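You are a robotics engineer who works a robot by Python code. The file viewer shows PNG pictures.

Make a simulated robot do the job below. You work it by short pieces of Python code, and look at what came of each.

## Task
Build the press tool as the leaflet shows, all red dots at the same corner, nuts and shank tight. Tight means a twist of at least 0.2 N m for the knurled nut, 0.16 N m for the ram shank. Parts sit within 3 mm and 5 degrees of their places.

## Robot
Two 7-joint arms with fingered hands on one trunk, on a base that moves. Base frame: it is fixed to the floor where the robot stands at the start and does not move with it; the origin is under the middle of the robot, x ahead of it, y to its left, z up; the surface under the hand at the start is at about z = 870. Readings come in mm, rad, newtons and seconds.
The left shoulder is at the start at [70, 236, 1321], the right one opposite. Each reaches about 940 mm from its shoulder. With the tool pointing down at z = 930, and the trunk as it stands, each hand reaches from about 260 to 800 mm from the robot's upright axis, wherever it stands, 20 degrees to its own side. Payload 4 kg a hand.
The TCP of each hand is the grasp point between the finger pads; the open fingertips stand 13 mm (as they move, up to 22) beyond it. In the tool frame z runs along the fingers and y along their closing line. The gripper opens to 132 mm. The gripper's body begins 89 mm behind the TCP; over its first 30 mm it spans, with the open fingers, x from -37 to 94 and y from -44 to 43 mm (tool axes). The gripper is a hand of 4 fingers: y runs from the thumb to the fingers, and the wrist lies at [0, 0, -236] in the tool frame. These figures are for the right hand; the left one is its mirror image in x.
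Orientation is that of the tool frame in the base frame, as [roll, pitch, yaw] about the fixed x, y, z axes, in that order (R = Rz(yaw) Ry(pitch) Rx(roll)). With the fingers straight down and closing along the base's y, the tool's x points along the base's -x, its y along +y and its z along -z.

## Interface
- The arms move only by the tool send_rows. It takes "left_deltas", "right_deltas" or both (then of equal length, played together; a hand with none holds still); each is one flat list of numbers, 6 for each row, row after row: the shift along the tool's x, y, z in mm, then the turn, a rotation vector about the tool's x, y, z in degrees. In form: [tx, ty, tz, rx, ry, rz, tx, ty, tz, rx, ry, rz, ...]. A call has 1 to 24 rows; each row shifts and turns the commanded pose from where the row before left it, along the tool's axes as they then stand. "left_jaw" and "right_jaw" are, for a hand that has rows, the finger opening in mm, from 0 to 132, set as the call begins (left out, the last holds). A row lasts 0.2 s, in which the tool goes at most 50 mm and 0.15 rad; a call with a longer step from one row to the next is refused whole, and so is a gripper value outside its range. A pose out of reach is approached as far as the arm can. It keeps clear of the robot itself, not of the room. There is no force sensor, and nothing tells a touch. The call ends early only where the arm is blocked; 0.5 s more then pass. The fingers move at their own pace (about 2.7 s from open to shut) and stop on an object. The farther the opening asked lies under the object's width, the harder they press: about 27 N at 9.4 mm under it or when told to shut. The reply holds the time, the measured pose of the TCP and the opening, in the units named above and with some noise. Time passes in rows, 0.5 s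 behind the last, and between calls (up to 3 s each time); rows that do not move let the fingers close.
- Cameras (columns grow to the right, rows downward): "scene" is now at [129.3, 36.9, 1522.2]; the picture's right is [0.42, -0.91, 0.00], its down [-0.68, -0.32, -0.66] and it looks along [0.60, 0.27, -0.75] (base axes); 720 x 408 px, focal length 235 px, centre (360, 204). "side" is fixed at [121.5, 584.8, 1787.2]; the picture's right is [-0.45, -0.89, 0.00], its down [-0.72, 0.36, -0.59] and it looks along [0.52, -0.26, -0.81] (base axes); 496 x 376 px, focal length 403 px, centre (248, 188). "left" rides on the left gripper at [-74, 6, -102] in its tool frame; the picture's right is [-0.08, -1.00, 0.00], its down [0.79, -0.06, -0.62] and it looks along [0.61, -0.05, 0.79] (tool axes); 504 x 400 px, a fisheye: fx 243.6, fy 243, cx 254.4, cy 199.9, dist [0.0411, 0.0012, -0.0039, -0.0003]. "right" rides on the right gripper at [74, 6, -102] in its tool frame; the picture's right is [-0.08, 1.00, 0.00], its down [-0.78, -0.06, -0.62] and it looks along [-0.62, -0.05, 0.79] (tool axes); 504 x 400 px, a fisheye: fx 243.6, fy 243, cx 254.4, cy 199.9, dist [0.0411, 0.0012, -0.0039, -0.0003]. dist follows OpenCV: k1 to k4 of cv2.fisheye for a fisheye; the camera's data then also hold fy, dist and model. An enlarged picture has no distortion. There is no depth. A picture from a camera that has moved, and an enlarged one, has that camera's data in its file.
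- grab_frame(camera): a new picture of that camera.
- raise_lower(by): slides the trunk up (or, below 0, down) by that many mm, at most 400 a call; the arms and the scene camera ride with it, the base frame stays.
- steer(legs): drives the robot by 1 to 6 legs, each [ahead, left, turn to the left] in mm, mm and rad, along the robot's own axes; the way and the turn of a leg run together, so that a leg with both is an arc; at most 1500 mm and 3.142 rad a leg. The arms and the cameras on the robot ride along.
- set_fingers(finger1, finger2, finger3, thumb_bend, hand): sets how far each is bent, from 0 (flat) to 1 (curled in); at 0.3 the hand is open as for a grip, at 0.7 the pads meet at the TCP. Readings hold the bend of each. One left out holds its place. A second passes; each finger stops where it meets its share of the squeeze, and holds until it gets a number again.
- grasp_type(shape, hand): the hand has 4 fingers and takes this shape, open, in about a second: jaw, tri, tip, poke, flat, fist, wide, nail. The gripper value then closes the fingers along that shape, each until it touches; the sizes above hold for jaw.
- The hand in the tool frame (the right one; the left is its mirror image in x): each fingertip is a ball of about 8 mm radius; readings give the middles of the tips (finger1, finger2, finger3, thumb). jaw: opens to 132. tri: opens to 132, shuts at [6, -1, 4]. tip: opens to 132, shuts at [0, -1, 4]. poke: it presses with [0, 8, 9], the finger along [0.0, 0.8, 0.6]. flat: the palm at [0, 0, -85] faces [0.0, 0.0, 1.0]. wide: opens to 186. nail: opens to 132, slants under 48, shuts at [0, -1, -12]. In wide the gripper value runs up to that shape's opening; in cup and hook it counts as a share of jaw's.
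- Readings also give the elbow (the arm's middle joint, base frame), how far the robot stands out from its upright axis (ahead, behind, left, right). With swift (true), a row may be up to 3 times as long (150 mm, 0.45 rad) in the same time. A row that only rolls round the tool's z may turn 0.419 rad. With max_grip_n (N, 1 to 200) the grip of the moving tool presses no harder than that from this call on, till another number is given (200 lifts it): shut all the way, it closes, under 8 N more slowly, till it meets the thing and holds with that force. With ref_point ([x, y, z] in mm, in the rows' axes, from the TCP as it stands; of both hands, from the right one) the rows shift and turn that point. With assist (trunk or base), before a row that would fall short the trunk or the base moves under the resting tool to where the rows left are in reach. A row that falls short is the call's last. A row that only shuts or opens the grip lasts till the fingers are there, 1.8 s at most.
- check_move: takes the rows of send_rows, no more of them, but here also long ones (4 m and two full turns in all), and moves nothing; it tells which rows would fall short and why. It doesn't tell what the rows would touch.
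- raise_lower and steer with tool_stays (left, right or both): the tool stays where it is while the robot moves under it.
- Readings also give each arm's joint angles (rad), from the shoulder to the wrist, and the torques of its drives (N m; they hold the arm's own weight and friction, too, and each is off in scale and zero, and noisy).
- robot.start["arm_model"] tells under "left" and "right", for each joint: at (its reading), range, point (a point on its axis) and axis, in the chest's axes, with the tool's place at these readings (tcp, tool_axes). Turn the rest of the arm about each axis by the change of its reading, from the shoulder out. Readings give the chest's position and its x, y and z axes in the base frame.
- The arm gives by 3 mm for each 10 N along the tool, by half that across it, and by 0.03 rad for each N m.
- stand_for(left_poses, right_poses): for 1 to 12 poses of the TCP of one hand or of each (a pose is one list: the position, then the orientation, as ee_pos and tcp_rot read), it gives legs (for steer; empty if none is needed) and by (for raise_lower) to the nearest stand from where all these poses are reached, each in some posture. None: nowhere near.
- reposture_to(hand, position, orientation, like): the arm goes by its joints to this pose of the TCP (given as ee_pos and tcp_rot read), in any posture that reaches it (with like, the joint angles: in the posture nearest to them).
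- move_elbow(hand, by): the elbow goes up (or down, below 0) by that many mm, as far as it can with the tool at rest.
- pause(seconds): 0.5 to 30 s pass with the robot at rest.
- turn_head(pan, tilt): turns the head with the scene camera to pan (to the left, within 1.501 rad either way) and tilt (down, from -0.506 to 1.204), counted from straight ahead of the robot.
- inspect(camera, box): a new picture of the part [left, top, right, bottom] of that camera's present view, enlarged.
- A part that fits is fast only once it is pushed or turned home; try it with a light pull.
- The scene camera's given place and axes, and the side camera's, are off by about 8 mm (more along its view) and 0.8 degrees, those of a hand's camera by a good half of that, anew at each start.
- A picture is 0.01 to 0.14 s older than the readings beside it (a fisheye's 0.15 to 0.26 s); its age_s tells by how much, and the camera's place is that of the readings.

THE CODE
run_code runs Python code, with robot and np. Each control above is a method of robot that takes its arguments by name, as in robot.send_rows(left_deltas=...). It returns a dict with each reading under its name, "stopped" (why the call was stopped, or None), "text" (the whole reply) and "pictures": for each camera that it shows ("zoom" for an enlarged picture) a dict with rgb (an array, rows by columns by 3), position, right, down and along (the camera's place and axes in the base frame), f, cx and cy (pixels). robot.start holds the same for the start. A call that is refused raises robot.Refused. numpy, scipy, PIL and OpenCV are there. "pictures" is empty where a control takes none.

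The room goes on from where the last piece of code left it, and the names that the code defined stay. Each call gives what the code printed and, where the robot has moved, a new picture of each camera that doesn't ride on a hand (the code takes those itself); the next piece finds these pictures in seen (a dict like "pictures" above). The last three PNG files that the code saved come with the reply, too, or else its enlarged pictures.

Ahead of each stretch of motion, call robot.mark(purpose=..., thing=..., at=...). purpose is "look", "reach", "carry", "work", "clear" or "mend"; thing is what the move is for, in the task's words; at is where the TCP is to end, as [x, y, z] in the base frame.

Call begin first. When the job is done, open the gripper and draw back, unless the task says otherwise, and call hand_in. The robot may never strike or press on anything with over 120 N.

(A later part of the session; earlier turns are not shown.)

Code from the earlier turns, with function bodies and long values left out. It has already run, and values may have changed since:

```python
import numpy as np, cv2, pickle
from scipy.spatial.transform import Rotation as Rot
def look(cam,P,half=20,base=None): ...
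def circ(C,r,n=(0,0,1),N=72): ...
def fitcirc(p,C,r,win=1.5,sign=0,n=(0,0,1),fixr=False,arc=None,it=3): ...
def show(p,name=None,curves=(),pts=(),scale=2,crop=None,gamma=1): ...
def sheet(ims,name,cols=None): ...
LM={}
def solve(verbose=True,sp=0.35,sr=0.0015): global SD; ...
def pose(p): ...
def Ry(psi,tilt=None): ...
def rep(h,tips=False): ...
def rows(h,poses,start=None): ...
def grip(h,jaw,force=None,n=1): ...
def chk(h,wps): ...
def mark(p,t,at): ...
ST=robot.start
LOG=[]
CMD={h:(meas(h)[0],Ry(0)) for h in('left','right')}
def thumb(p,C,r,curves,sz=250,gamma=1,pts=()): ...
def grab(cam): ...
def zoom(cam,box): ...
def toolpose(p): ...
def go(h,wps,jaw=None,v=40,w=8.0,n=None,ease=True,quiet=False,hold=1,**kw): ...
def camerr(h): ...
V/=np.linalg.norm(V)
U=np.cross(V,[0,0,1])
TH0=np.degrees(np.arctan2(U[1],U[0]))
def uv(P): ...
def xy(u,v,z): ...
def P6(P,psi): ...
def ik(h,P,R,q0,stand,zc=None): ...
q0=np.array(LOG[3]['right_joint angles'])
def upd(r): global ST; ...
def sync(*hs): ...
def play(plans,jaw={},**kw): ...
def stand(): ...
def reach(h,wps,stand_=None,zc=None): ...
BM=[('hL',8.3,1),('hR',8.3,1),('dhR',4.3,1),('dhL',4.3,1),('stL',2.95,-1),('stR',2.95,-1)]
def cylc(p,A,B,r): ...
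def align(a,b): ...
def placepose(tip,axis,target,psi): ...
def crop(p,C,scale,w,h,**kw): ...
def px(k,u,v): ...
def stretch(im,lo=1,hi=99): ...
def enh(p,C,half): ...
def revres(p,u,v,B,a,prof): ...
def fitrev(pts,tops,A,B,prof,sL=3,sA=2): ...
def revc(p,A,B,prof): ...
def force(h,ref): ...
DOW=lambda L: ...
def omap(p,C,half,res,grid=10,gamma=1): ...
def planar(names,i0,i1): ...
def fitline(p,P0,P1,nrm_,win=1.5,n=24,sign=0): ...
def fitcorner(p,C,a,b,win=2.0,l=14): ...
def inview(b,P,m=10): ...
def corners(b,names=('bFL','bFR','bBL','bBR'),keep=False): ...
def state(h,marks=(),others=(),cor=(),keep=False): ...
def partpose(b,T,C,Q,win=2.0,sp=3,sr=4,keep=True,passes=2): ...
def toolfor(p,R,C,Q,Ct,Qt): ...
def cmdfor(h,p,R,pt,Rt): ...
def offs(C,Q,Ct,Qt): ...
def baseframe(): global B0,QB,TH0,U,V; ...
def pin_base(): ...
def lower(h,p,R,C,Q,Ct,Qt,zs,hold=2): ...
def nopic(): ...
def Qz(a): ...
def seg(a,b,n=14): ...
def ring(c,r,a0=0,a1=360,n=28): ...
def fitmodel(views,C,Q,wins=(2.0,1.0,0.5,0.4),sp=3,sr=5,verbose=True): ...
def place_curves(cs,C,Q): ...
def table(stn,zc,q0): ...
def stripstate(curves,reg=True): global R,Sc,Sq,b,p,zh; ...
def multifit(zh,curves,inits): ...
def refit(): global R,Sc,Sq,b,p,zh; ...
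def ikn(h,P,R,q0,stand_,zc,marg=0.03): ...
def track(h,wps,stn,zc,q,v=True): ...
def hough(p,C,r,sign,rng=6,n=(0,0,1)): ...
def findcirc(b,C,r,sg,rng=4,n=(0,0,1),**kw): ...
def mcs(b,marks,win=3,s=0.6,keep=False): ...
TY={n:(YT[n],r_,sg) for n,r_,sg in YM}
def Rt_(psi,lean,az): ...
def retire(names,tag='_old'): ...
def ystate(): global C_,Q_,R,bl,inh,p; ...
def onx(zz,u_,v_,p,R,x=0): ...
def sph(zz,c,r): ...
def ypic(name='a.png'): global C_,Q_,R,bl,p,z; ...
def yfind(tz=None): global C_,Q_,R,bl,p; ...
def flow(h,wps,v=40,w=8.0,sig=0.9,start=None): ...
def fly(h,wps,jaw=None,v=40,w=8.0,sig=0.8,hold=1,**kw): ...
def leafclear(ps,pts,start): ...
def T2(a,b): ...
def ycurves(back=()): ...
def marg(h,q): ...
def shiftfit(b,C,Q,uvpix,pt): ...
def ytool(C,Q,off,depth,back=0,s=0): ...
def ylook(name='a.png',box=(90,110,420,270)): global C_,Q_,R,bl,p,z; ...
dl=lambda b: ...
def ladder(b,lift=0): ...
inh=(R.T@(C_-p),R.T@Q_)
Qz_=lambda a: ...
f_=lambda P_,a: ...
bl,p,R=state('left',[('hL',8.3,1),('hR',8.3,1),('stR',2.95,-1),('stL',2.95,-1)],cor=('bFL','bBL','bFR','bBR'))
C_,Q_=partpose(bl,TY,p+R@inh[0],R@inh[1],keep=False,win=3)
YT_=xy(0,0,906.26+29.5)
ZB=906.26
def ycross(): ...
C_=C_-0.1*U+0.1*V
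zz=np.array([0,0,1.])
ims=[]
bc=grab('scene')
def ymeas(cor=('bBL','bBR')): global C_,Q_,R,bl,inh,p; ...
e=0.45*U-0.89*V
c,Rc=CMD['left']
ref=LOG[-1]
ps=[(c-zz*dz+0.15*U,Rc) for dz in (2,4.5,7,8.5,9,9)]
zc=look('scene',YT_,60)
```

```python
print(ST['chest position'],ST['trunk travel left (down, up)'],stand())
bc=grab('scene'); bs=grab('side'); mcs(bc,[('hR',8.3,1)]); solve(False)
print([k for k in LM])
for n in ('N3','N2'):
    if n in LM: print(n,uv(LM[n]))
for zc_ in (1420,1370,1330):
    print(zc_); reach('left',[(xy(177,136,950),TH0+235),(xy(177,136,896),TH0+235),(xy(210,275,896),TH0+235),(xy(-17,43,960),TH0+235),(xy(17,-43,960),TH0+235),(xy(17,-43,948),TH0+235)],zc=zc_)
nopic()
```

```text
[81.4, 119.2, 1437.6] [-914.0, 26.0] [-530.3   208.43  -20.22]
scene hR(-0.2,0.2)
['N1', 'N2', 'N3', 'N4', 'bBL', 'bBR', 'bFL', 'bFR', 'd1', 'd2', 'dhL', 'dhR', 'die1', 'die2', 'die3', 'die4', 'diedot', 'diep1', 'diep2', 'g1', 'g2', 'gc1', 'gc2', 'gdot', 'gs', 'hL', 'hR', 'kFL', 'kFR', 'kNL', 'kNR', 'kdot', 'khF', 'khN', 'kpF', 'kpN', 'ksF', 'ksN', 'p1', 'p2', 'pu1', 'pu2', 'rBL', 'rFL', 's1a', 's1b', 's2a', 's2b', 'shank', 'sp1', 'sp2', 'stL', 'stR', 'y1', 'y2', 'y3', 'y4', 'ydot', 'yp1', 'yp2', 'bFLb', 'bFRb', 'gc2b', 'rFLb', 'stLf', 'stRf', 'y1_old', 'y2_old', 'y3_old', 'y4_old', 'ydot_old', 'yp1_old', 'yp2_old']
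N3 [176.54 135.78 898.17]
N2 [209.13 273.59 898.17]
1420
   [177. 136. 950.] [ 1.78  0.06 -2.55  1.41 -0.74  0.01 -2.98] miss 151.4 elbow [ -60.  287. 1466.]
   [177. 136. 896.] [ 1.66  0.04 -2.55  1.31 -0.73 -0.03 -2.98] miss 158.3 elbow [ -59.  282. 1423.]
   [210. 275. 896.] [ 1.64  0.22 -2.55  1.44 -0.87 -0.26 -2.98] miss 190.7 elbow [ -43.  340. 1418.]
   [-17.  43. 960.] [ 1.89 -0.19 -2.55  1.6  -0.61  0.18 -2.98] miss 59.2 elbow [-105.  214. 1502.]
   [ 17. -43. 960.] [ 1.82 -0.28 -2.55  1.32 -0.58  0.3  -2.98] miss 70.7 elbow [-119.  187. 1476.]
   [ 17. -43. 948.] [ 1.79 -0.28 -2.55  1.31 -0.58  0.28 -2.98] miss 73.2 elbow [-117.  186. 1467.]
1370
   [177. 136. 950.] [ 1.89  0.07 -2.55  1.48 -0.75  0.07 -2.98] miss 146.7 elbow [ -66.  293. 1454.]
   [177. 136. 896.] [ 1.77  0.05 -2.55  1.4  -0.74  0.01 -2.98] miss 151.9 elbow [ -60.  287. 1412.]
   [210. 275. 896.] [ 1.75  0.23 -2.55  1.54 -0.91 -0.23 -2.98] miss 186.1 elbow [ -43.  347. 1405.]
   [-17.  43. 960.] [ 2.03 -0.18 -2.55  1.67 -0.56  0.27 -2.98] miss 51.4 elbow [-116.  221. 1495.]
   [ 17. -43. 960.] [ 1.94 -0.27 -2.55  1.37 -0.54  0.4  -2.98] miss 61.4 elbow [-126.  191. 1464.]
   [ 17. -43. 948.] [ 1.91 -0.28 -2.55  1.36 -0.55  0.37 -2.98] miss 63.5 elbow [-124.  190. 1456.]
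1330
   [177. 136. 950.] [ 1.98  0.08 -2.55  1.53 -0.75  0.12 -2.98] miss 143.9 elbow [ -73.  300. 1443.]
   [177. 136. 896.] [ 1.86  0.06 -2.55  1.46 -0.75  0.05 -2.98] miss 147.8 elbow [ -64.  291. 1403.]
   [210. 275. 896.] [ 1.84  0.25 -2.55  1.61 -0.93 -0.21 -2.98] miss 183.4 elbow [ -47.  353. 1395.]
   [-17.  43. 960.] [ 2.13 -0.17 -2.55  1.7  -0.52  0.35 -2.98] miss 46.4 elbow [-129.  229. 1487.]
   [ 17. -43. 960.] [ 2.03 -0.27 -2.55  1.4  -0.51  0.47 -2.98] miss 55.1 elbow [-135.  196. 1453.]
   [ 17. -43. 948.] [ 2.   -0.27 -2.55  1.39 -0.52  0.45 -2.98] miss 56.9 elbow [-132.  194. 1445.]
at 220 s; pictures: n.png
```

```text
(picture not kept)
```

```python
for zc_ in (1437,1370):
    print(zc_); reach('left',[(xy(80,60,990),TH0+110),(xy(177,136,950),TH0+220),(xy(177,136,896),TH0+220),(xy(210,275,896),TH0+220),(xy(-17,43,960),TH0+235),(xy(17,-43,960),TH0+235),(xy(17,-43,948),TH0+235)],zc=zc_)
for n in ('N3','N2'):
    for b in (bc,bs):
        if inview(b,LM[n]):
            zz_,C2,r2,inl=findcirc(b,LM[n],4.4,1,3); print(n,b['cam'],uv(C2),r2,inl)
nopic()
```

```text
1437
   [ 80.  60. 990.] [ 1.43  0.11 -1.8   0.91 -1.29  0.04 -0.05] miss 0.0 elbow [ -59.  293. 1381.]
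   [177. 136. 950.] [ 1.36 -0.06 -2.34  0.3  -1.06  0.62  1.66] miss 0.0 elbow [ -87.  250. 1343.]
   [177. 136. 896.] [ 1.28 -0.07 -2.55  0.29 -0.81  0.72  1.88] miss 5.3 elbow [ -97.  253. 1312.]
   [210. 275. 896.] [ 1.33  0.2  -2.45  0.44 -0.82  0.64  1.67] miss 0.0 elbow [ -60.  338. 1330.]
   [-17.  43. 960.] [ 1.39  0.14 -1.83  1.26 -1.25 -0.08  2.44] miss 0.0 elbow [ -58.  306. 1366.]
   [ 17. -43. 960.] [ 1.37 -0.24 -1.93  0.59 -1.24  0.15  2.2 ] miss 0.0 elbow [-122.  189. 1361.]
   [ 17. -43. 948.] [ 1.35 -0.27 -1.96  0.53 -1.22  0.17  2.18] miss 0.0 elbow [-129.  183. 1353.]
1370
   [ 80.  60. 990.] [ 1.56  0.15 -1.8   1.03 -1.36  0.11  0.03] miss 0.0 elbow [ -51.  305. 1358.]
   [177. 136. 950.] [ 1.42  0.01 -1.73  0.26 -1.38  0.12  1.33] miss 0.0 elbow [ -73.  261. 1313.]
   [177. 136. 896.] [ 1.38 -0.05 -2.25  0.29 -1.13  0.55  1.59] miss 0.0 elbow [ -84.  251. 1284.]
   [210. 275. 896.] [ 1.34  0.3  -1.75  0.42 -1.27  0.13  1.21] miss 0.0 elbow [ -49.  360. 1288.]
   [-17.  43. 960.] [ 1.41  0.19 -1.63  1.34 -1.45 -0.13  2.46] miss 0.0 elbow [ -52.  319. 1313.]
   [ 17. -43. 960.] [ 1.46 -0.16 -1.75  0.75 -1.38  0.05  2.23] miss 0.0 elbow [-100.  209. 1327.]
   [ 17. -43. 948.] [ 1.44 -0.17 -1.77  0.72 -1.36  0.05  2.22] miss 0.0 elbow [-103.  206. 1320.]
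N3 scene [176.82 135.83 898.17] 4.118458383505924 0.7
N3 side [176.34 135.75 898.17] 4.27406120712271 0.8444444444444444
N2 scene [209.68 273.57 898.17] 4.044724654915455 0.6555555555555556
N2 side [209.12 273.7  898.17] 4.287451513665279 0.8777777777777778
at 220 s; pictures: n.png
```

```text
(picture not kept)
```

```python
print(P6(xy(177,136,896),Ry(TH0+220)))
L_=[P6(xy(*a),Ry(TH0+220)) for a in ((177,136,896),(177,136,960),(210,275,896),(17,-43,950),(-17,43,950))]
print(robot.stand_for(left_poses=L_)['text'])
q0=np.array(ST['left_joint angles'])
for stn in ((-530,208,-20.2),(-530,208,-26),(-530,208,-32)):
  for zc_ in (1400,1360,1320):
    q=q0.copy(); out=[]
    for P_,o in [(xy(80,60,990),TH0+110),(xy(177,136,950),TH0+220),(xy(177,136,896),TH0+220),(xy(17,-43,950),TH0+220)]:
        q,e=ikn('left',P_,Ry(o),q,np.array(stn),zc_)[:2]; out.append('%.1f q4 %.2f m%.2f'%(e,q[3],marg('left',q).min()))
    print(stn,zc_,out[1:])
nopic()
```

```text
Traceback (most recent call last):
  File "code147", line 1, in <module>
    print(P6(xy(177,136,896),Ry(TH0+220)))
          ~~^^^^^^^^^^^^^^^^^^^^^^^^^^^^^
  File "code26", line 2, in P6
    def P6(P,psi): return [float(x) for x in list(P)+list(Rot.from_matrix(Ry(psi)).as_euler('xyz'))]
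                                                                          ~~^^^^^
ValueError: Expected `angles` parameter to have shape (N, 1), got (3, 3).
at 220 s; pictures: none, as the robot has not moved
```

```python
L_=[P6(xy(*a),TH0+220) for a in ((177,136,896),(177,136,960),(210,275,896),(17,-43,950),(-17,43,950))]
print(robot.stand_for(left_poses=L_)['text'])
q0=np.array(ST['left_joint angles'])
for stn in ((-530,208,-20.2),(-530,208,-26),(-530,208,-32)):
  for zc_ in (1400,1360,1320):
    q=q0.copy(); out=[]
    for P_,o in [(xy(80,60,990),TH0+110),(xy(177,136,950),TH0+220),(xy(177,136,896),TH0+220),(xy(17,-43,950),TH0+220)]:
        q,e=ik('left',P_,Ry(o),q,np.array(stn),zc_)[:2]; out.append('%.1f q4 %.2f m%.2f'%(e,q[3],marg('left',q).min()))
    print(stn,zc_,out[1:])
nopic()
```

```text
legs: [[0.0, 0.0, -0.262]]
by: -200.0
(-530, 208, -20.2) 1400 ['0.0 q4 0.29 m0.21', '0.0 q4 0.29 m0.11', '0.0 q4 0.79 m0.19']
(-530, 208, -20.2) 1360 ['0.0 q4 0.32 m0.05', '0.0 q4 0.30 m0.26', '0.0 q4 0.81 m0.17']
(-530, 208, -20.2) 1320 ['0.0 q4 0.52 m0.02', '0.0 q4 0.37 m0.12', '0.0 q4 0.81 m0.02']
(-530, 208, -26) 1400 ['0.0 q4 0.64 m0.10', '0.0 q4 0.40 m0.21', '0.0 q4 0.84 m0.05']
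(-530, 208, -26) 1360 ['0.0 q4 0.76 m0.06', '0.0 q4 0.63 m0.16', '0.0 q4 0.94 m0.02']
(-530, 208, -26) 1320 ['0.0 q4 0.84 m0.03', '0.0 q4 0.76 m0.12', '0.0 q4 1.02 m0.02']
(-530, 208, -32) 1400 ['0.0 q4 0.90 m0.12', '0.0 q4 0.76 m0.22', '0.0 q4 1.05 m0.05']
(-530, 208, -32) 1360 ['0.0 q4 1.00 m0.10', '0.0 q4 0.90 m0.20', '0.0 q4 1.14 m0.04']
(-530, 208, -32) 1320 ['0.0 q4 1.05 m0.04', '0.0 q4 0.98 m0.14', '0.0 q4 1.20 m0.02']
at 220 s; pictures: scene, side, n.png
```

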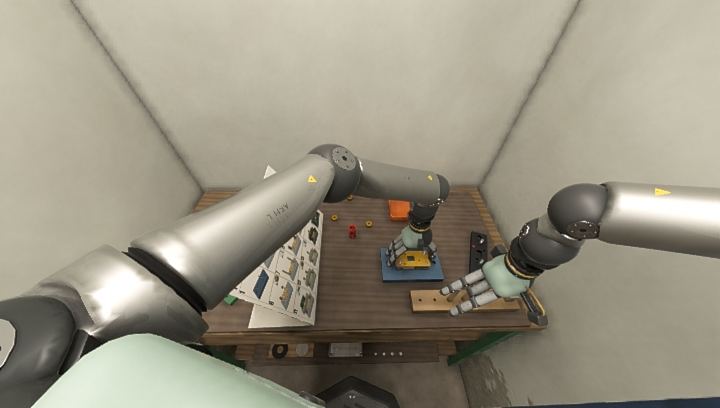

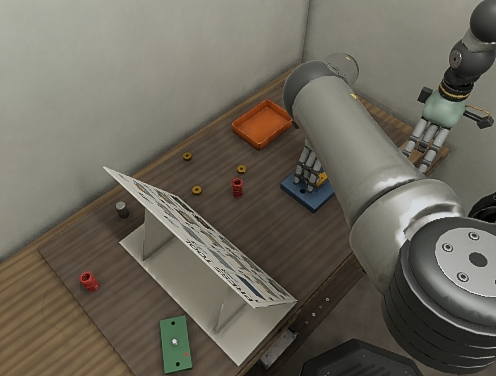

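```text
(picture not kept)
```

```python
mark('clear','stripper plate',xy(0,0,985))
c,Rc=CMD['left']
play({'left':[(c+zz*3.5,Rc)]},{'left':118},max_grip_n=200)
r=upd(robot.grasp_type(shape='jaw',hand='left')); rep('left',True)
N3=xy(176.6,135.8,898.0)
mark('reach','knurled nut',N3)
c,Rc=CMD['left']
ps=flow('left',[(c+zz*45,Rc,25),(xy(70,55,1015),TH0+95),(N3-12*U+5*V+zz*125,Rt_(TH0+200,4,-20))],v=40,w=8.2,sig=0.6); print(len(ps))
t=robot.check_move(left_deltas=rows('left',ps[:24]))['text']; print(t)
t2=robot.check_move(left_deltas=rows('left',ps[1::2]+[ps[-1]]))['text']; print(t2); nopic()
```

```text
left t 221.4 pos [647.1  86.2 933. ] yaw 17.93 tilt [-3.    7.52] | meas-cmd [-1.12 -1.32 -1.89] [0.03 0.01 0.11] | w 132.0 q [ 1.45 -0.1  -2.18  0.89 -1.02  0.4  -1.69]
  tips [[-23.0, 74.9, 5.0], [0.1, 74.0, 5.3], [23.3, 73.5, 4.8], [0.1, -74.6, 4.1]] bend [0.29, 0.3, 0.3, 0.28]
29
every row is in reach
left fingertips at the last pose, as now bent (base frame): [[726.0, 156.0, 1015.0], [749.0, 160.0, 1016.0], [772.0, 162.0, 1017.0], [733.0, 308.0, 1015.0]]
every row is in reach
left fingertips at the last pose, as now bent (base frame): [[788.0, 193.0, 1020.0], [806.0, 208.0, 1021.0], [824.0, 223.0, 1022.0], [714.0, 326.0, 1016.0]]
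at 221 s; pictures: scene, side, n.png
```

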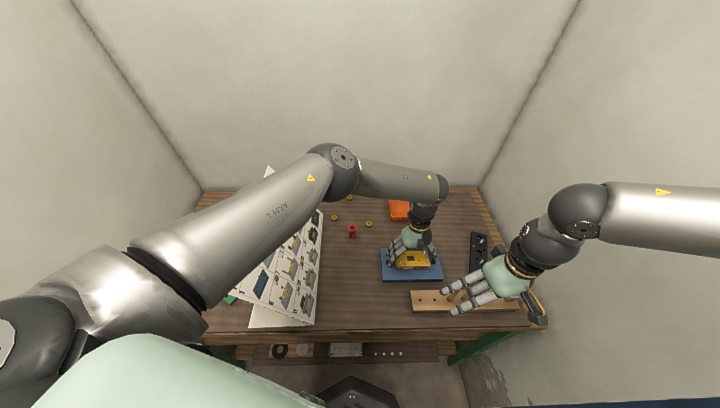

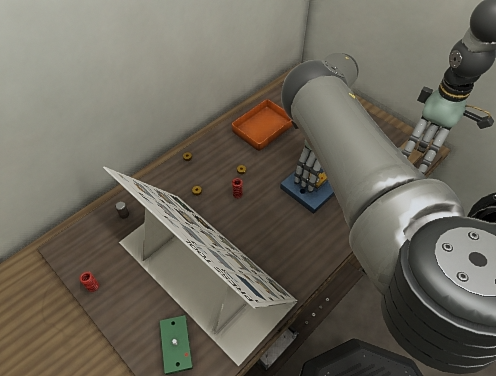

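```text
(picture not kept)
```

```python
play({'left':ps[:5]}); play({'left':ps[5:]},{'left':46}); rep('left',True)
r=upd(robot.raise_lower(by=-70)); sync(); rep('left'); rep('right'); print(ST['chest position'],uv(ST['right_elbow']))
bl=grab('left'); p,R=toolpose(bl)
show(bl,'a.png',scale=2,gamma=0.8,curves=[circ(N3,13),circ(N3,4.4)])
chk('left',[(N3+zz*25,TH0+215),(N3-zz*2,TH0+220)])
```

```text
left t 228.5 pos [ 760.7  266.  1022.7] yaw -142.36 tilt [ 0.03 -3.74] | meas-cmd [ 0.56 -3.47 -0.3 ] [ 0.19  0.25 -0.39] | w 44.7 q [ 1.49  0.3  -1.78  0.93 -1.28  0.03  1.35]
  tips [[-22.9, 30.2, 4.8], [0.6, 30.5, 4.8], [22.7, 32.0, 4.8], [-0.2, -32.0, 3.9]] bend [0.56, 0.56, 0.56, 0.57]
left t 229.9 pos [761.3 267.4 953.2] yaw -142.47 tilt [ 0.02 -3.74] | meas-cmd [0. 0. 0.] [0. 0. 0.] | w 44.7 q [ 1.49  0.3  -1.79  0.93 -1.28  0.04  1.36]
right t 229.9 pos [ 510.9  -86.2 1015.2] yaw 28.05 tilt [ 0.24 -0.  ] | meas-cmd [0. 0. 0.] [0. 0. 0.] | w 29.2 q [ 1.96  0.64 -2.21  2.12 -1.07  0.07  0.86]
[82.2, 119.5, 1365.4] [-347.64 -308.8  1461.2 ]
every row is in reach
left fingertips at the last pose, as now bent (base frame): [[786.0, 233.0, 890.0], [799.0, 253.0, 890.0], [811.0, 272.0, 890.0], [745.0, 286.0, 891.0]]
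at 230 s; pictures: scene, side, a.png
```

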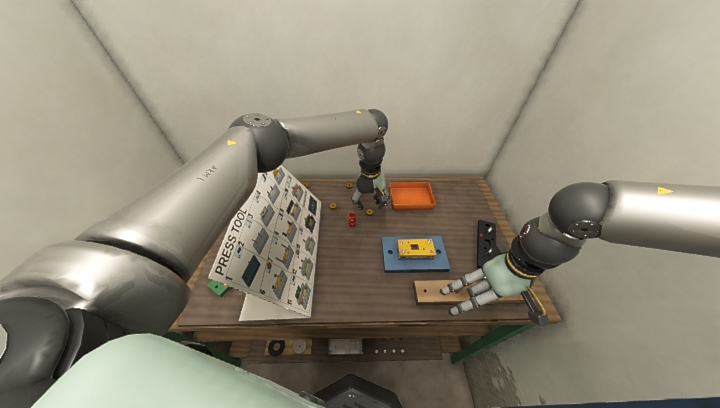

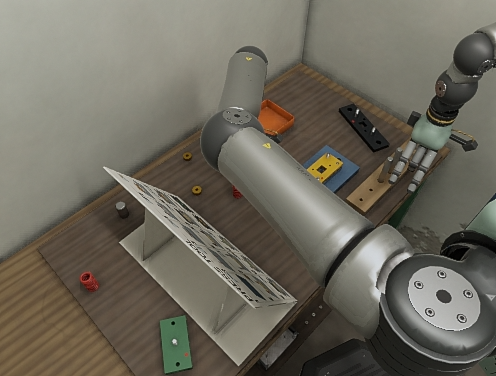

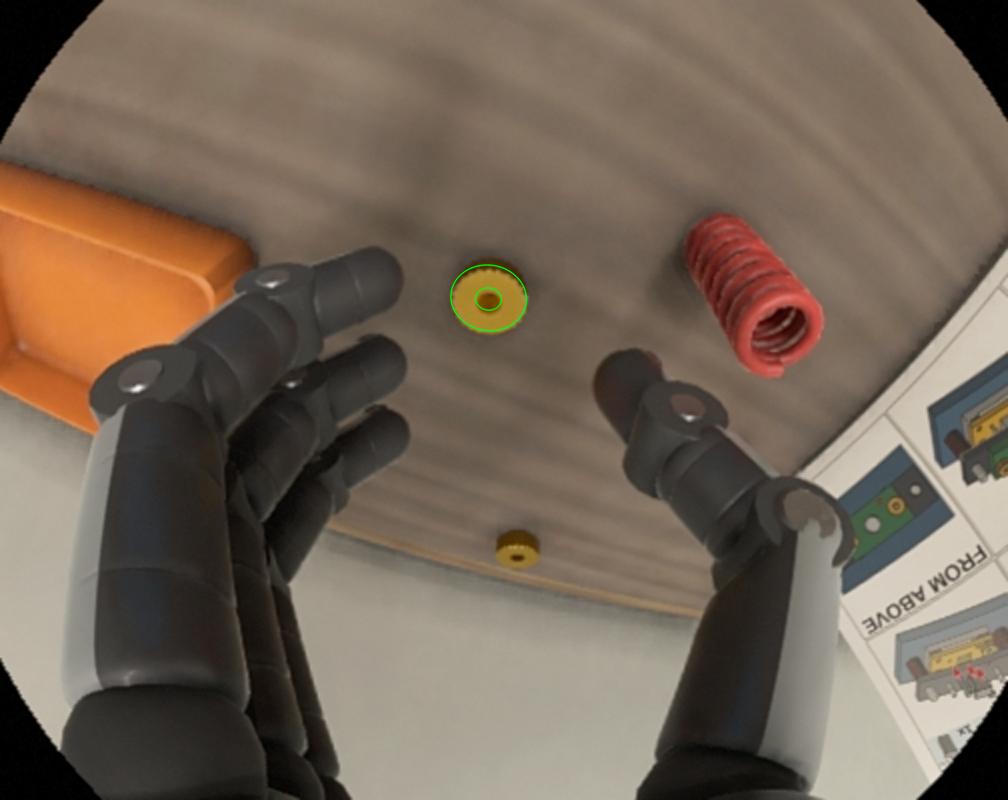

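```python
zn,Cn,rn,inl=findcirc(bl,N3,4.4,1,3); print(uv(Cn),rn,inl)
zn=look('left',Cn,20,bl); C2,r2,e,inl=fitcirc(zn,Cn,12.7,1.2,0); print(uv(C2),r2,e,inl)
bc=grab('scene'); bs=grab('side'); mcs(bc,[('hL',8.3,1),('hR',8.3,1)]); corners(bc); solve(False)
zc=look('scene',YT_,60,bc); zs=look('side',YT_,60,bs)
Cy,Qy=fitmodel([(zc,ycurves()),(zs,ycurves())],YT_,QB); offs(Cy,Qy,YT_,QB)
sheet([show(zn,None,scale=1.5,curves=[circ(Cn,rn),circ(C2,r2)]),show(zc,None,scale=1.5,crop=(250,100,850,550))],'a.png')
```

```text
[178.2  136.73 898.  ] 4.442566448623954 1.0
[178.23 136.72 898.  ] 12.377729008552208 0.061984941317409316 0.9555555555555556
scene hL(-0.3,0.3) hR(-0.2,0.3)
scene bFL(-0.2,0.4) ~bFR(-0.2,0.1) ~bBL(-0.3,0.3) ~bBR(-0.2,0.2)
model inl 0.97 n 500 sd [0.09 0.05 0.13] [0.1  0.15 0.06]
part off: u -0.35 v -0.33 z 0.87 | about u 0.11 v 0.03 z 0.10
at 230 s; pictures: a.png
```

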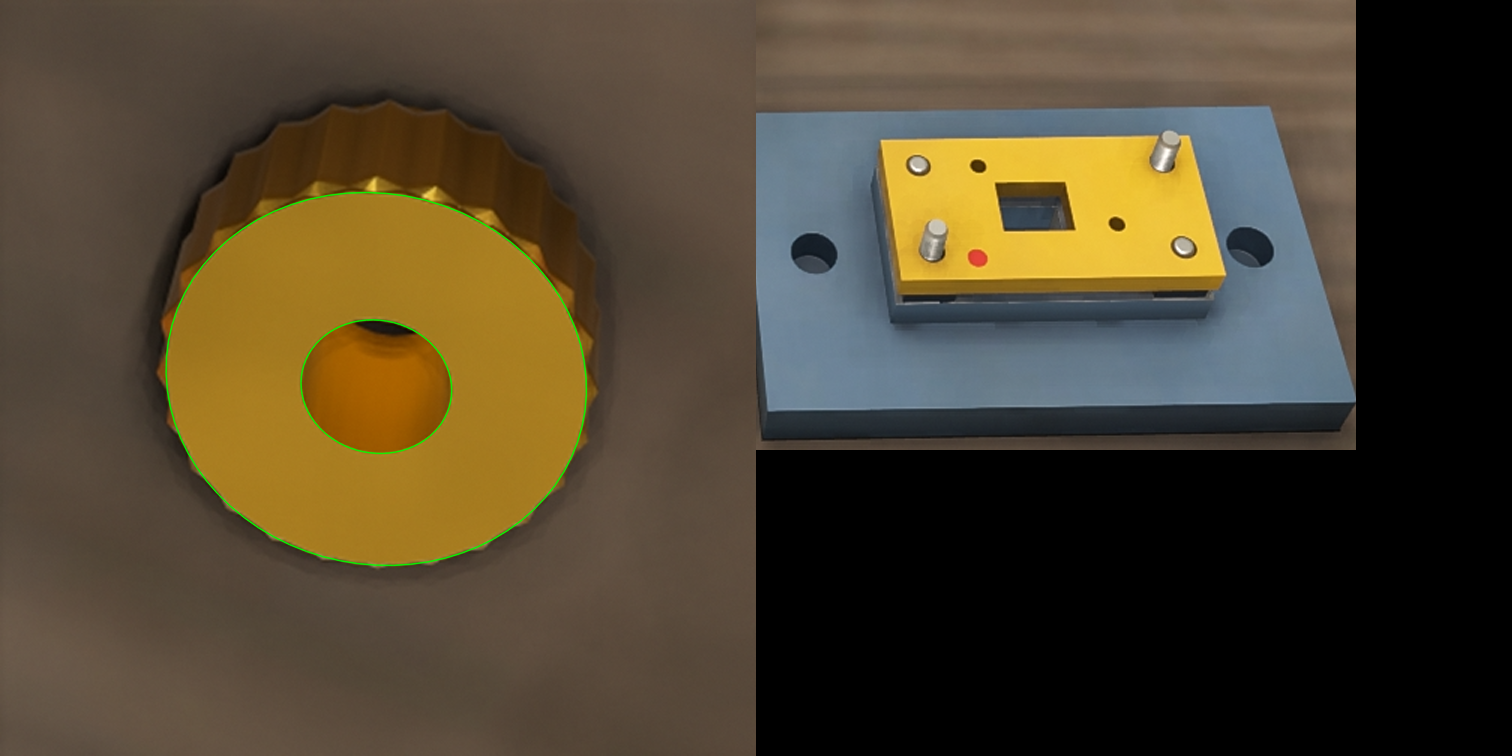

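```python
Rt=Ry(TH0+220); pt=Cn-Rt@np.array([0,-0.7,0]); pt[2]=897.2
pc,Rc=cmdfor('left',p,R,pt,Rt); ref=LOG[-1]
fly('left',[(pc+zz*22,Rt_(TH0+216,0,0)@R.T@CMD['left'][1],20),(pc,Rc,9)],jaw=42,w=7,sig=0.5,hold=2); print(force('left',ref))
def nutlook(h,C,name='a.png',n=None,rng=4):
    global bl,p,R,zn
    bl=grab(h); p,R=toolpose(bl); n=np.array([0,0,1.]) if n is None else n
    zn=look(h,C,24,bl); C1=hough(zn,np.array(C,float),4.4,1,rng,n); C1,r1,e,i1=fitcirc(zn,C1,4.4,0.8,0,n=n); C2,r2,e,i2=fitcirc(zn,C1,12.35*r1/4.43,0.7,0,n=n)
    o=pose(zn)[0]; print('bore r %.2f (%.2f) face r %.2f (%.2f)'%(r1,i1,r2,i2),'uv',uv(C1),'in tool',R.T@(C1-p),'face-bore',(C2-C1)@R)
    if name: show(zn,name,scale=1.5,gamma=0.8,curves=[circ(C1,r1,n),circ(C2,r2,n)])
    return C1,r1,r2
Cn,r1,r2=nutlook('left',Cn)
```

```text
left t 232.2 pos [774.9 270.3 895.2] yaw -121.73 tilt [ 0.12 -0.03] | meas-cmd [-0.02  0.84 -2.  ] [0.01 0.06 0.38] | w 43.4 q [ 1.38  0.03 -1.98  0.36 -1.23  0.31  1.49]
  tips [[-23.0, 30.1, 4.5], [-0.2, 28.9, 4.7], [23.0, 29.4, 4.9], [0.2, -31.0, 2.4]] bend [0.57, 0.57, 0.57, 0.57]
[0.62 2.64 1.44]
bore r 4.37 (1.00) face r 12.18 (0.98) uv [176.95 137.32 898.  ] in tool [-1.27 -1.5  -2.8 ] face-bore [ 0.01 -0.02  0.  ]
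at 232 s; pictures: scene, side, a.png
```

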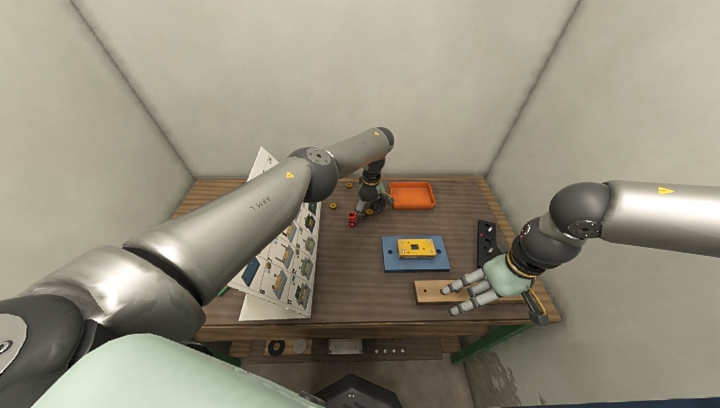

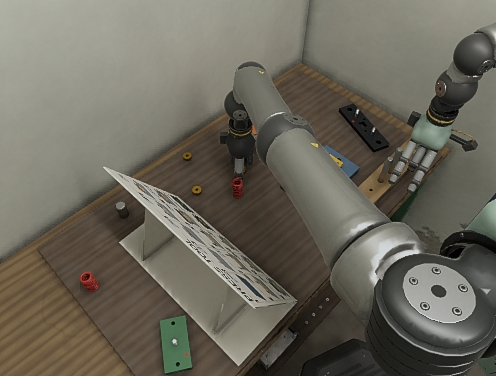

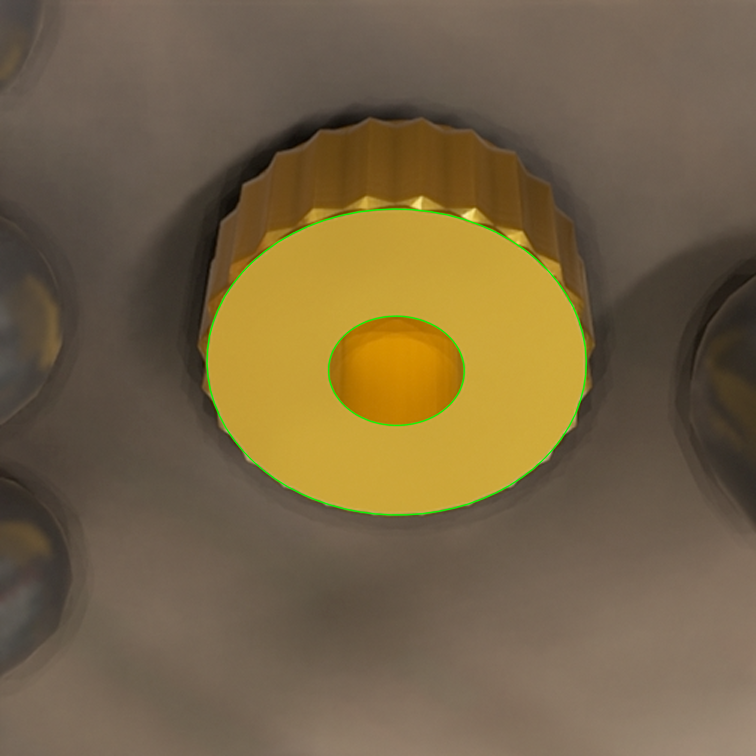

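```python
src='''
RF=12.4
def nutlook(h,C,name='a.png',n=None,rng=4,fresh=True):
    "centre of a nut's top face; its distance follows from the face's size"
    global bl,p,R,zn
    if fresh: bl=grab(h); p,R=toolpose(bl)
    n=np.array([0,0,1.]) if n is None else n
    zn=look(h,C,24,bl); C1=hough(zn,np.array(C,float),4.4,0,rng,n); C1,r1,e,i1=fitcirc(zn,C1,4.4,0.8,0,n=n); C2,r2,e,i2=fitcirc(zn,C1,RF*r1/4.45,0.6,0,n=n)
    o=pose(zn)[0]; k=RF/r2 if i2>0.5 else 4.45/r1; X=o+(C1-o)*k
    print('bore r %.2f (%.2f) face r %.2f (%.2f)'%(r1,i1,r2,i2),'uv',uv(X),'in tool',R.T@(X-p),'face-bore',(C2-C1)@R)
    if name: show(zn,name,scale=1.3,gamma=0.8,curves=[circ(C1,r1,n),circ(C2,r2,n)])
    return X
'''
exec(src); open('lib14.py','a').write(src)
Cn=nutlook('left',Cn,None,fresh=False)
grip('left',0,15); inn=R.T@(Cn-p)
mark('carry','knurled nut',xy(-17,43,965))
c,Rc=CMD['left']; go('left',[(c+zz*30,None,12)],hold=2); rep('left',True)
b=grab('left'); p,R=toolpose(b); Cn=nutlook('left',p+R@inn); show(bl,'b.png',scale=1.5)
```

```text
bore r 4.36 (1.00) face r 12.16 (0.98) uv [177.9  138.2  896.19] in tool [ 0.01 -1.56 -0.99] face-bore [ 0.03 -0.01  0.  ]
left t 233.9 pos [774.9 270.5 895.3] yaw -121.73 tilt [ 0.12 -0.03] | meas-cmd [-0.02  1.04 -1.9 ] [0.01 0.06 0.38] | w 18.9 q [ 1.38  0.03 -1.98  0.37 -1.23  0.31  1.49]
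  tips [[-23.4, 10.9, 4.6], [-0.4, 17.7, 4.6], [23.4, 12.0, 4.4], [0.0, -21.8, 3.0]] bend [0.68, 0.64, 0.68, 0.62]
left t 235.8 pos [773.9 269.7 926.4] yaw -121.73 tilt [ 0.12 -0.03] | meas-cmd [-1.02  0.24 -0.8 ] [0.01 0.06 0.38] | w 0.0 q [ 1.45  0.11 -1.94  0.55 -1.26  0.26  1.56]
left t 235.8 pos [773.9 269.7 926.4] yaw -121.73 tilt [ 0.12 -0.03] | meas-cmd [-1.02  0.24 -0.8 ] [0.01 0.06 0.38] | w 0.0 q [ 1.45  0.11 -1.94  0.55 -1.26  0.26  1.56]
  tips [[-23.3, 1.8, 4.3], [-0.3, 5.8, 5.7], [23.9, 2.0, 5.2], [0.6, -7.3, 2.7]] bend [0.72, 0.71, 0.72, 0.7]
bore r 3.99 (0.61) face r 11.16 (0.52) uv [185.51 139.02 917.05] in tool [7.37 3.27 9.37] face-bore [-0.27  0.34 -0.  ]
at 236 s; pictures: scene, side, a.png, b.png
```

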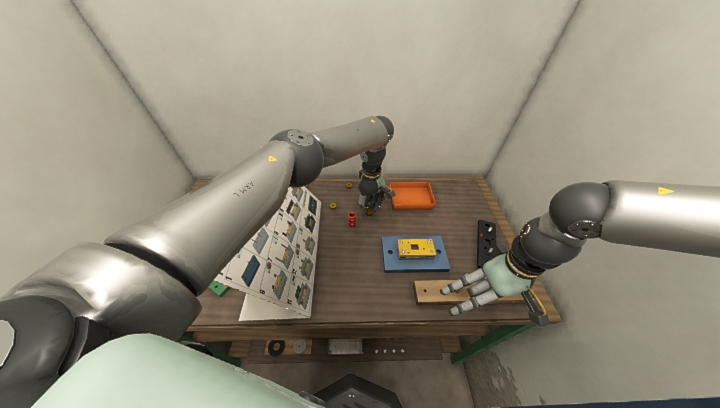

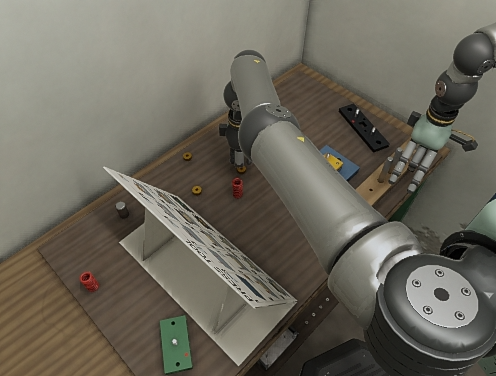

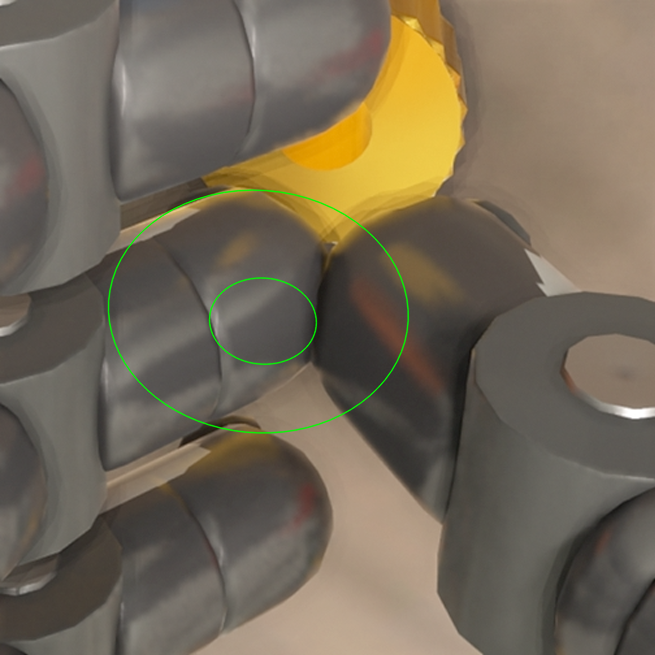

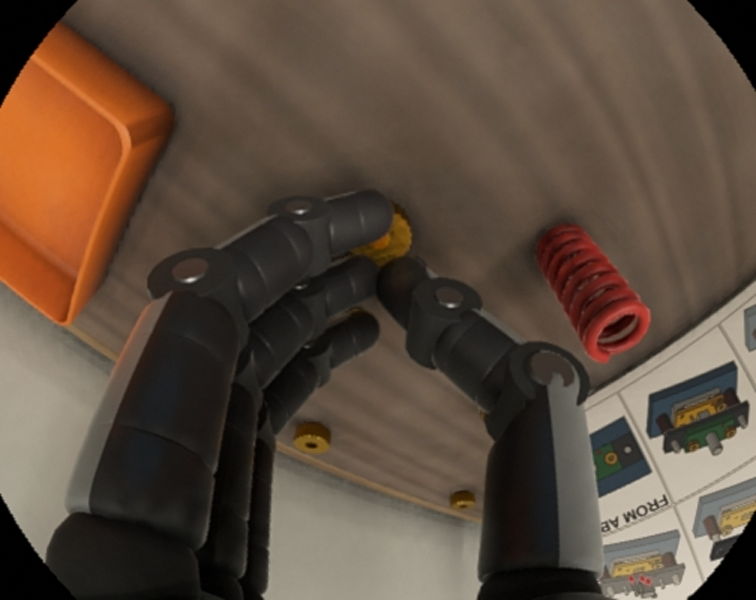

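```python
bs=grab('side'); bc=grab('scene')
for b in (bs,bc):
    zz_,C2,r2,inl=findcirc(b,N3,4.3,1,8); print(b['cam'],uv(C2),r2,inl,'moved in tool axes',R.T@(C2-N3))
z=zoom('left',[170,110,340,280])
im1=show(z,None,scale=1.5,gamma=0.6,curves=[sph(z,p+R@np.array(t),8) for t in ST['left_fingertips']]+[circ(N3,12.4)])
zc=look('scene',p-zz*10,45,bc); im2=show(zc,None,scale=1.85,gamma=0.6,curves=[sph(zc,p+R@np.array(t),8) for t in ST['left_fingertips']])[:,300:1050]
sheet([im1,im2],'a.png')
zs=look('side',p-zz*10,45,bs); show(zs,'b.png',scale=2,gamma=0.6,curves=[sph(zs,p+R@np.array(t),8) for t in ST['left_fingertips']])
for L in LOG[-4:]: print(L['time_s'],L['left_ee_pos'],L['left_joint torques'])
```

```text
side [176.44 135.83 898.  ] 3.930015487557091 0.6222222222222222 moved in tool axes [-0.1  -0.13 -0.  ]
scene [177.05 135.82 898.  ] 4.1023457091963165 0.6111111111111112 moved in tool axes [0.35 0.27 0.  ]
229.9 [761.3, 267.4, 953.2] [22.3, -1.46, 4.62, -0.23, 0.21, -0.05, -0.06]
232.2 [774.9, 270.3, 895.2] [23.64, -1.11, 0.86, -1.88, 0.05, 0.04, 0.04]
233.9 [774.9, 270.5, 895.3] [22.66, -2.19, 0.77, -1.58, 0.08, 0.02, -0.03]
235.8 [773.9, 269.7, 926.4] [23.43, -1.6, 2.39, -1.58, -0.01, -0.03, 0.01]
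at 236 s; pictures: a.png, b.png
```

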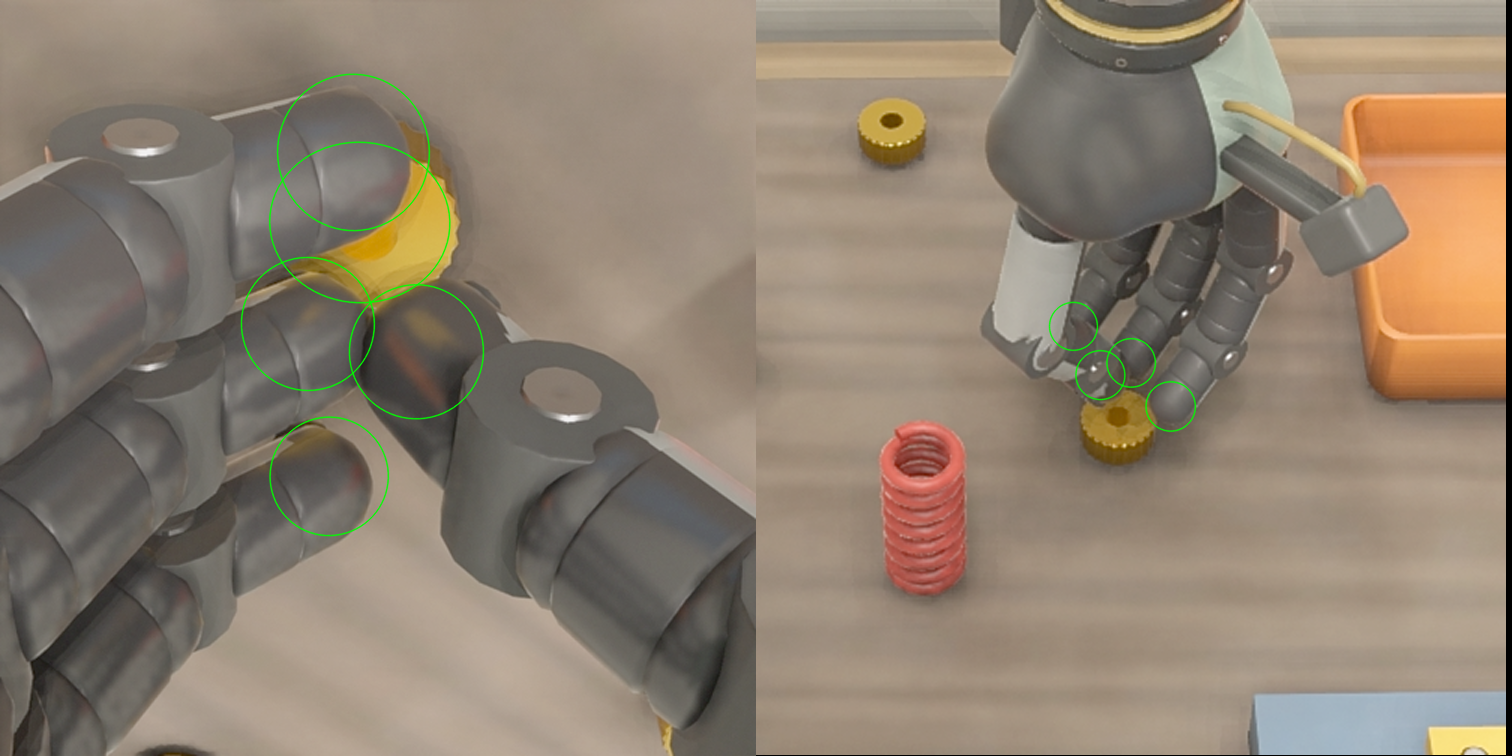

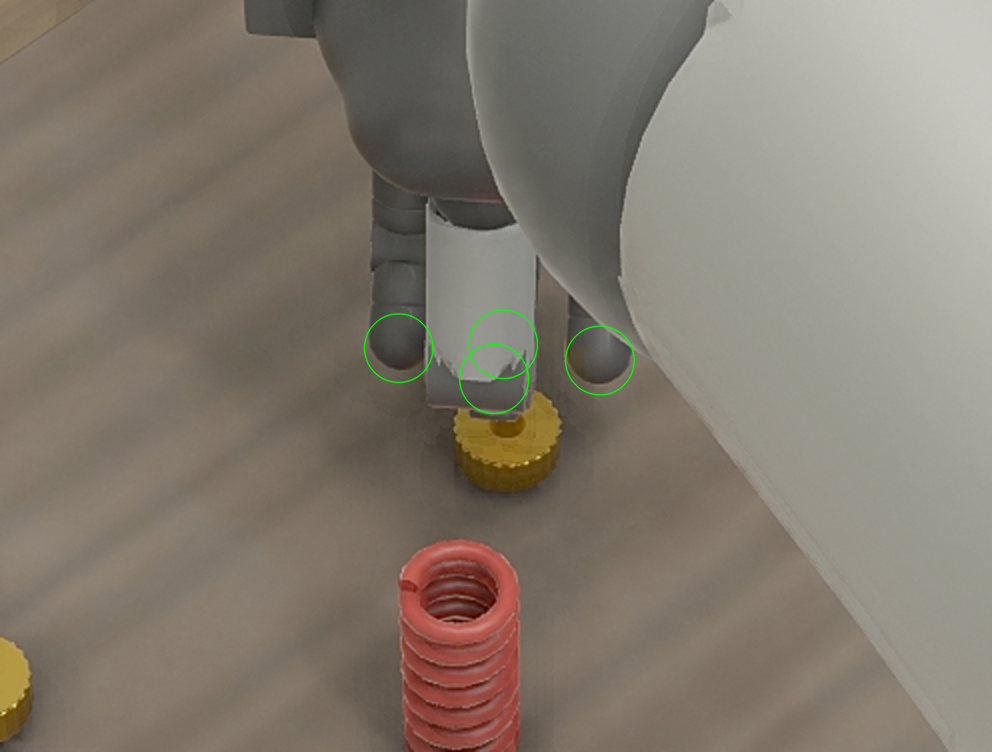

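```python
mark('mend','knurled nut',N3)
c,Rc=CMD['left']; Rz=lambda a:Rot.from_euler('z',a,degrees=True).as_matrix()
r=play({'left':[(c+zz*3*k,Rz(-23.33*k)@Rc) for k in (1,2,3)]},max_grip_n=200)
r=upd(robot.grasp_type(shape='tip',hand='left')); rep('left',True)
b=grab('left'); p,R=toolpose(b); Cn=nutlook('left',N3,rng=6)
show(bl,'b.png',scale=1.5)
```

```text
Traceback (most recent call last):
  File "code155", line 3, in <module>
    r=play({'left':[(c+zz*3*k,Rz(-23.33*k)@Rc) for k in (1,2,3)]},max_grip_n=200)
Refused: row 1 steps farther than a row can; nothing moved
at 236 s; pictures: scene, side
```

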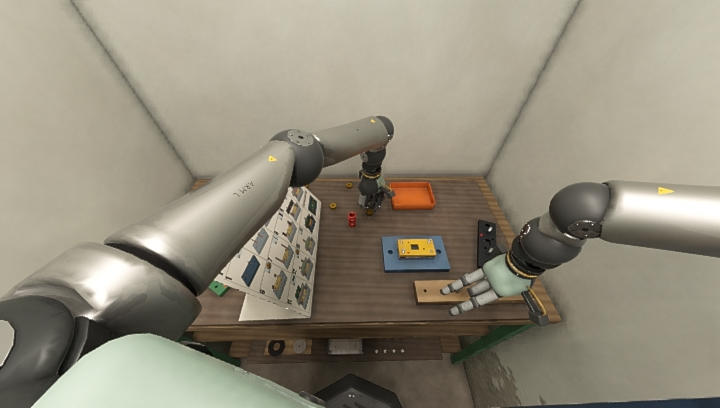

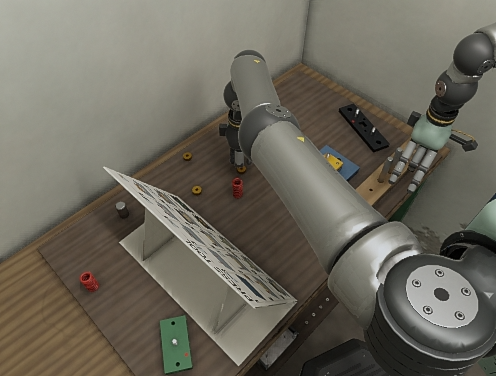

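```python
def roll(h,deg,dz=0,n=None,**kw):
    "poses for a roll about the tool's z (positive: clockwise from above), with a shift along it"
    c,Rc=CMD[h]; n=n or int(np.ceil(abs(deg)/23.9))
    return [(c+Rc[:,2]*dz*k/n,Rc@Rz(deg*k/n)) for k in range(1,n+1)]
print(rows('left',roll('left',70,-6)))
try: play({'left':roll('left',70,-6)},max_grip_n=200); print('roll with shift ok')
except robot.Refused as e:
    print(e); play({'left':roll('left',70,0)},max_grip_n=200)
r=upd(robot.grasp_type(shape='tip',hand='left')); rep('left',True)
Cn=nutlook('left',N3,rng=6)
show(bl,'b.png',scale=1.5)
```

```text
[0.0, -0.0, -2.0, 0.0, 0.0, 23.3333, -0.0, 0.0, -2.0, 0.0, -0.0, 23.3333, -0.0, -0.0, -2.0, 0.0, -0.0, 23.3333]
roll with shift ok
left t 238.1 pos [772.6 269.2 933.8] yaw 168.31 tilt [ 0.32 -0.3 ] | meas-cmd [-2.31 -0.25  0.6 ] [ 0.22 -0.21  0.42] | w 132.2 q [ 1.56  0.13 -2.2   0.74 -1.1   0.44  0.56]
  tips [[-23.2, 94.2, -5.3], [-0.3, 70.2, 7.0], [22.7, 97.6, -8.1], [0.1, -69.0, 6.5]] bend [0.1, 0.32, 0.06, 0.32]
bore r 4.43 (1.00) face r 12.37 (0.92) uv [176.73 135.73 897.73] in tool [ 0.72  0.74 36.07] face-bore [ 0.03 -0.02  0.  ]
at 238 s; pictures: scene, side, a.png, b.png
```

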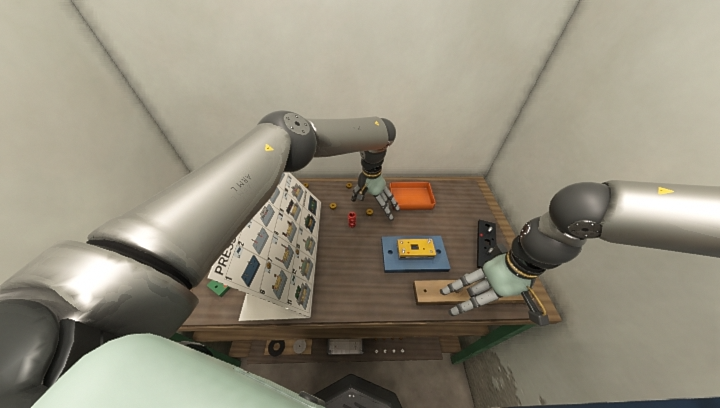

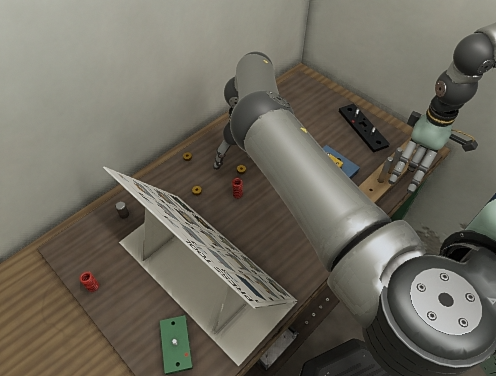

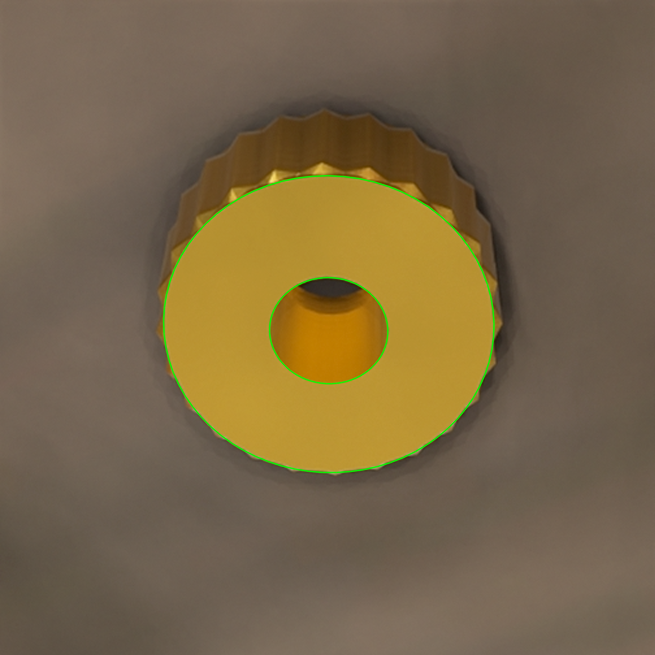

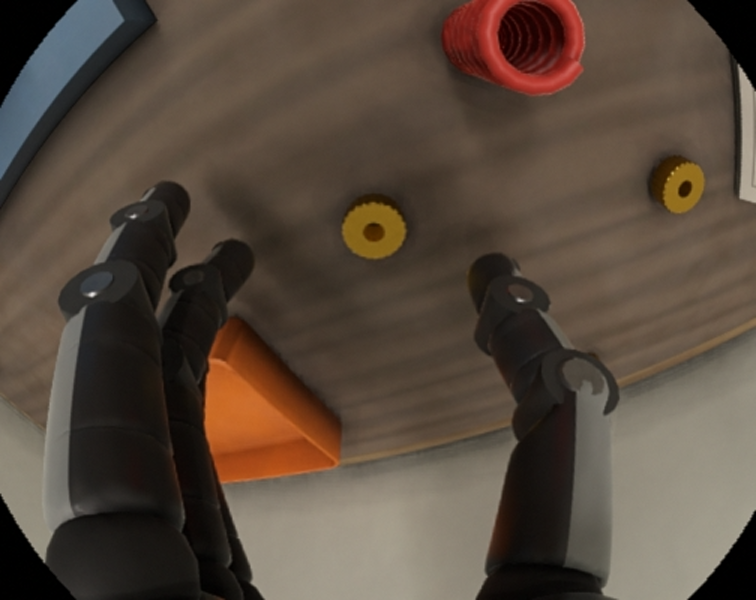

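```python
Rt=Ry(TH0+150); pt=Cn-Rt@np.array([0,-0.8,-2.3])
pc,Rc=cmdfor('left',p,R,pt,Rt); ref=LOG[-1]
go('left',[(pc,Rc)],jaw=40,n=8,hold=2); print(force('left',ref))
Cn=nutlook('left',Cn,None); print('tool z true',(898.0+(R.T@(Cn-p))[2]))
def tippic(h,name,box=(170,130,340,260)):
    z=zoom(h,list(box)); im=show(z,None,scale=1.6,gamma=0.6,curves=[sph(z,p+R@np.array(t),7) for t in ST[h+'_fingertips']]); return im[150:650]
i1=tippic('left',None)
grip('left',0,10); Cn=nutlook('left',Cn,None); i2=tippic('left',None); sheet([i1,i2],'a.png')
```

```text
left t 240.6 pos [774.7 268.  894.4] yaw 167.86 tilt [ 0.38 -0.32] | meas-cmd [-0.69  0.12 -0.43] [ 0.42 -0.36  0.28] | w 36.4 q [ 1.47  0.07 -2.26  0.59 -1.05  0.48  0.53]
  tips [[-22.8, 102.5, -11.6], [-0.3, 23.0, 3.9], [22.5, 101.3, -11.2], [0.5, -27.1, 2.3]] bend [0.02, 0.61, 0.02, 0.58]
[-0.12 -0.14 -4.17]
bore r 4.10 (0.34) face r 11.38 (0.53) uv [179.56 135.31 889.61] in tool [ 1.14 -1.14  4.8 ] face-bore [-0.45 -0.63  0.  ]
tool z true 902.800251207018
left t 241.3 pos [776.2 269.2 896.2] yaw 167.86 tilt [ 0.38 -0.32] | meas-cmd [0.81 1.32 1.37] [ 0.42 -0.36  0.28] | w 27.5 q [ 1.47  0.07 -2.26  0.59 -1.05  0.48  0.53]
  tips [[-22.9, 102.6, -11.3], [-0.2, 22.1, 4.3], [23.1, 102.3, -11.8], [0.0, -24.9, 3.9]] bend [0.01, 0.61, 0.01, 0.61]
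bore r 4.50 (0.44) face r 12.63 (0.47) uv [182.18 132.89 890.74] in tool [3.4  1.13 5.46] face-bore [-0.12  0.06 -0.  ]
at 241 s; pictures: scene, side, a.png
```

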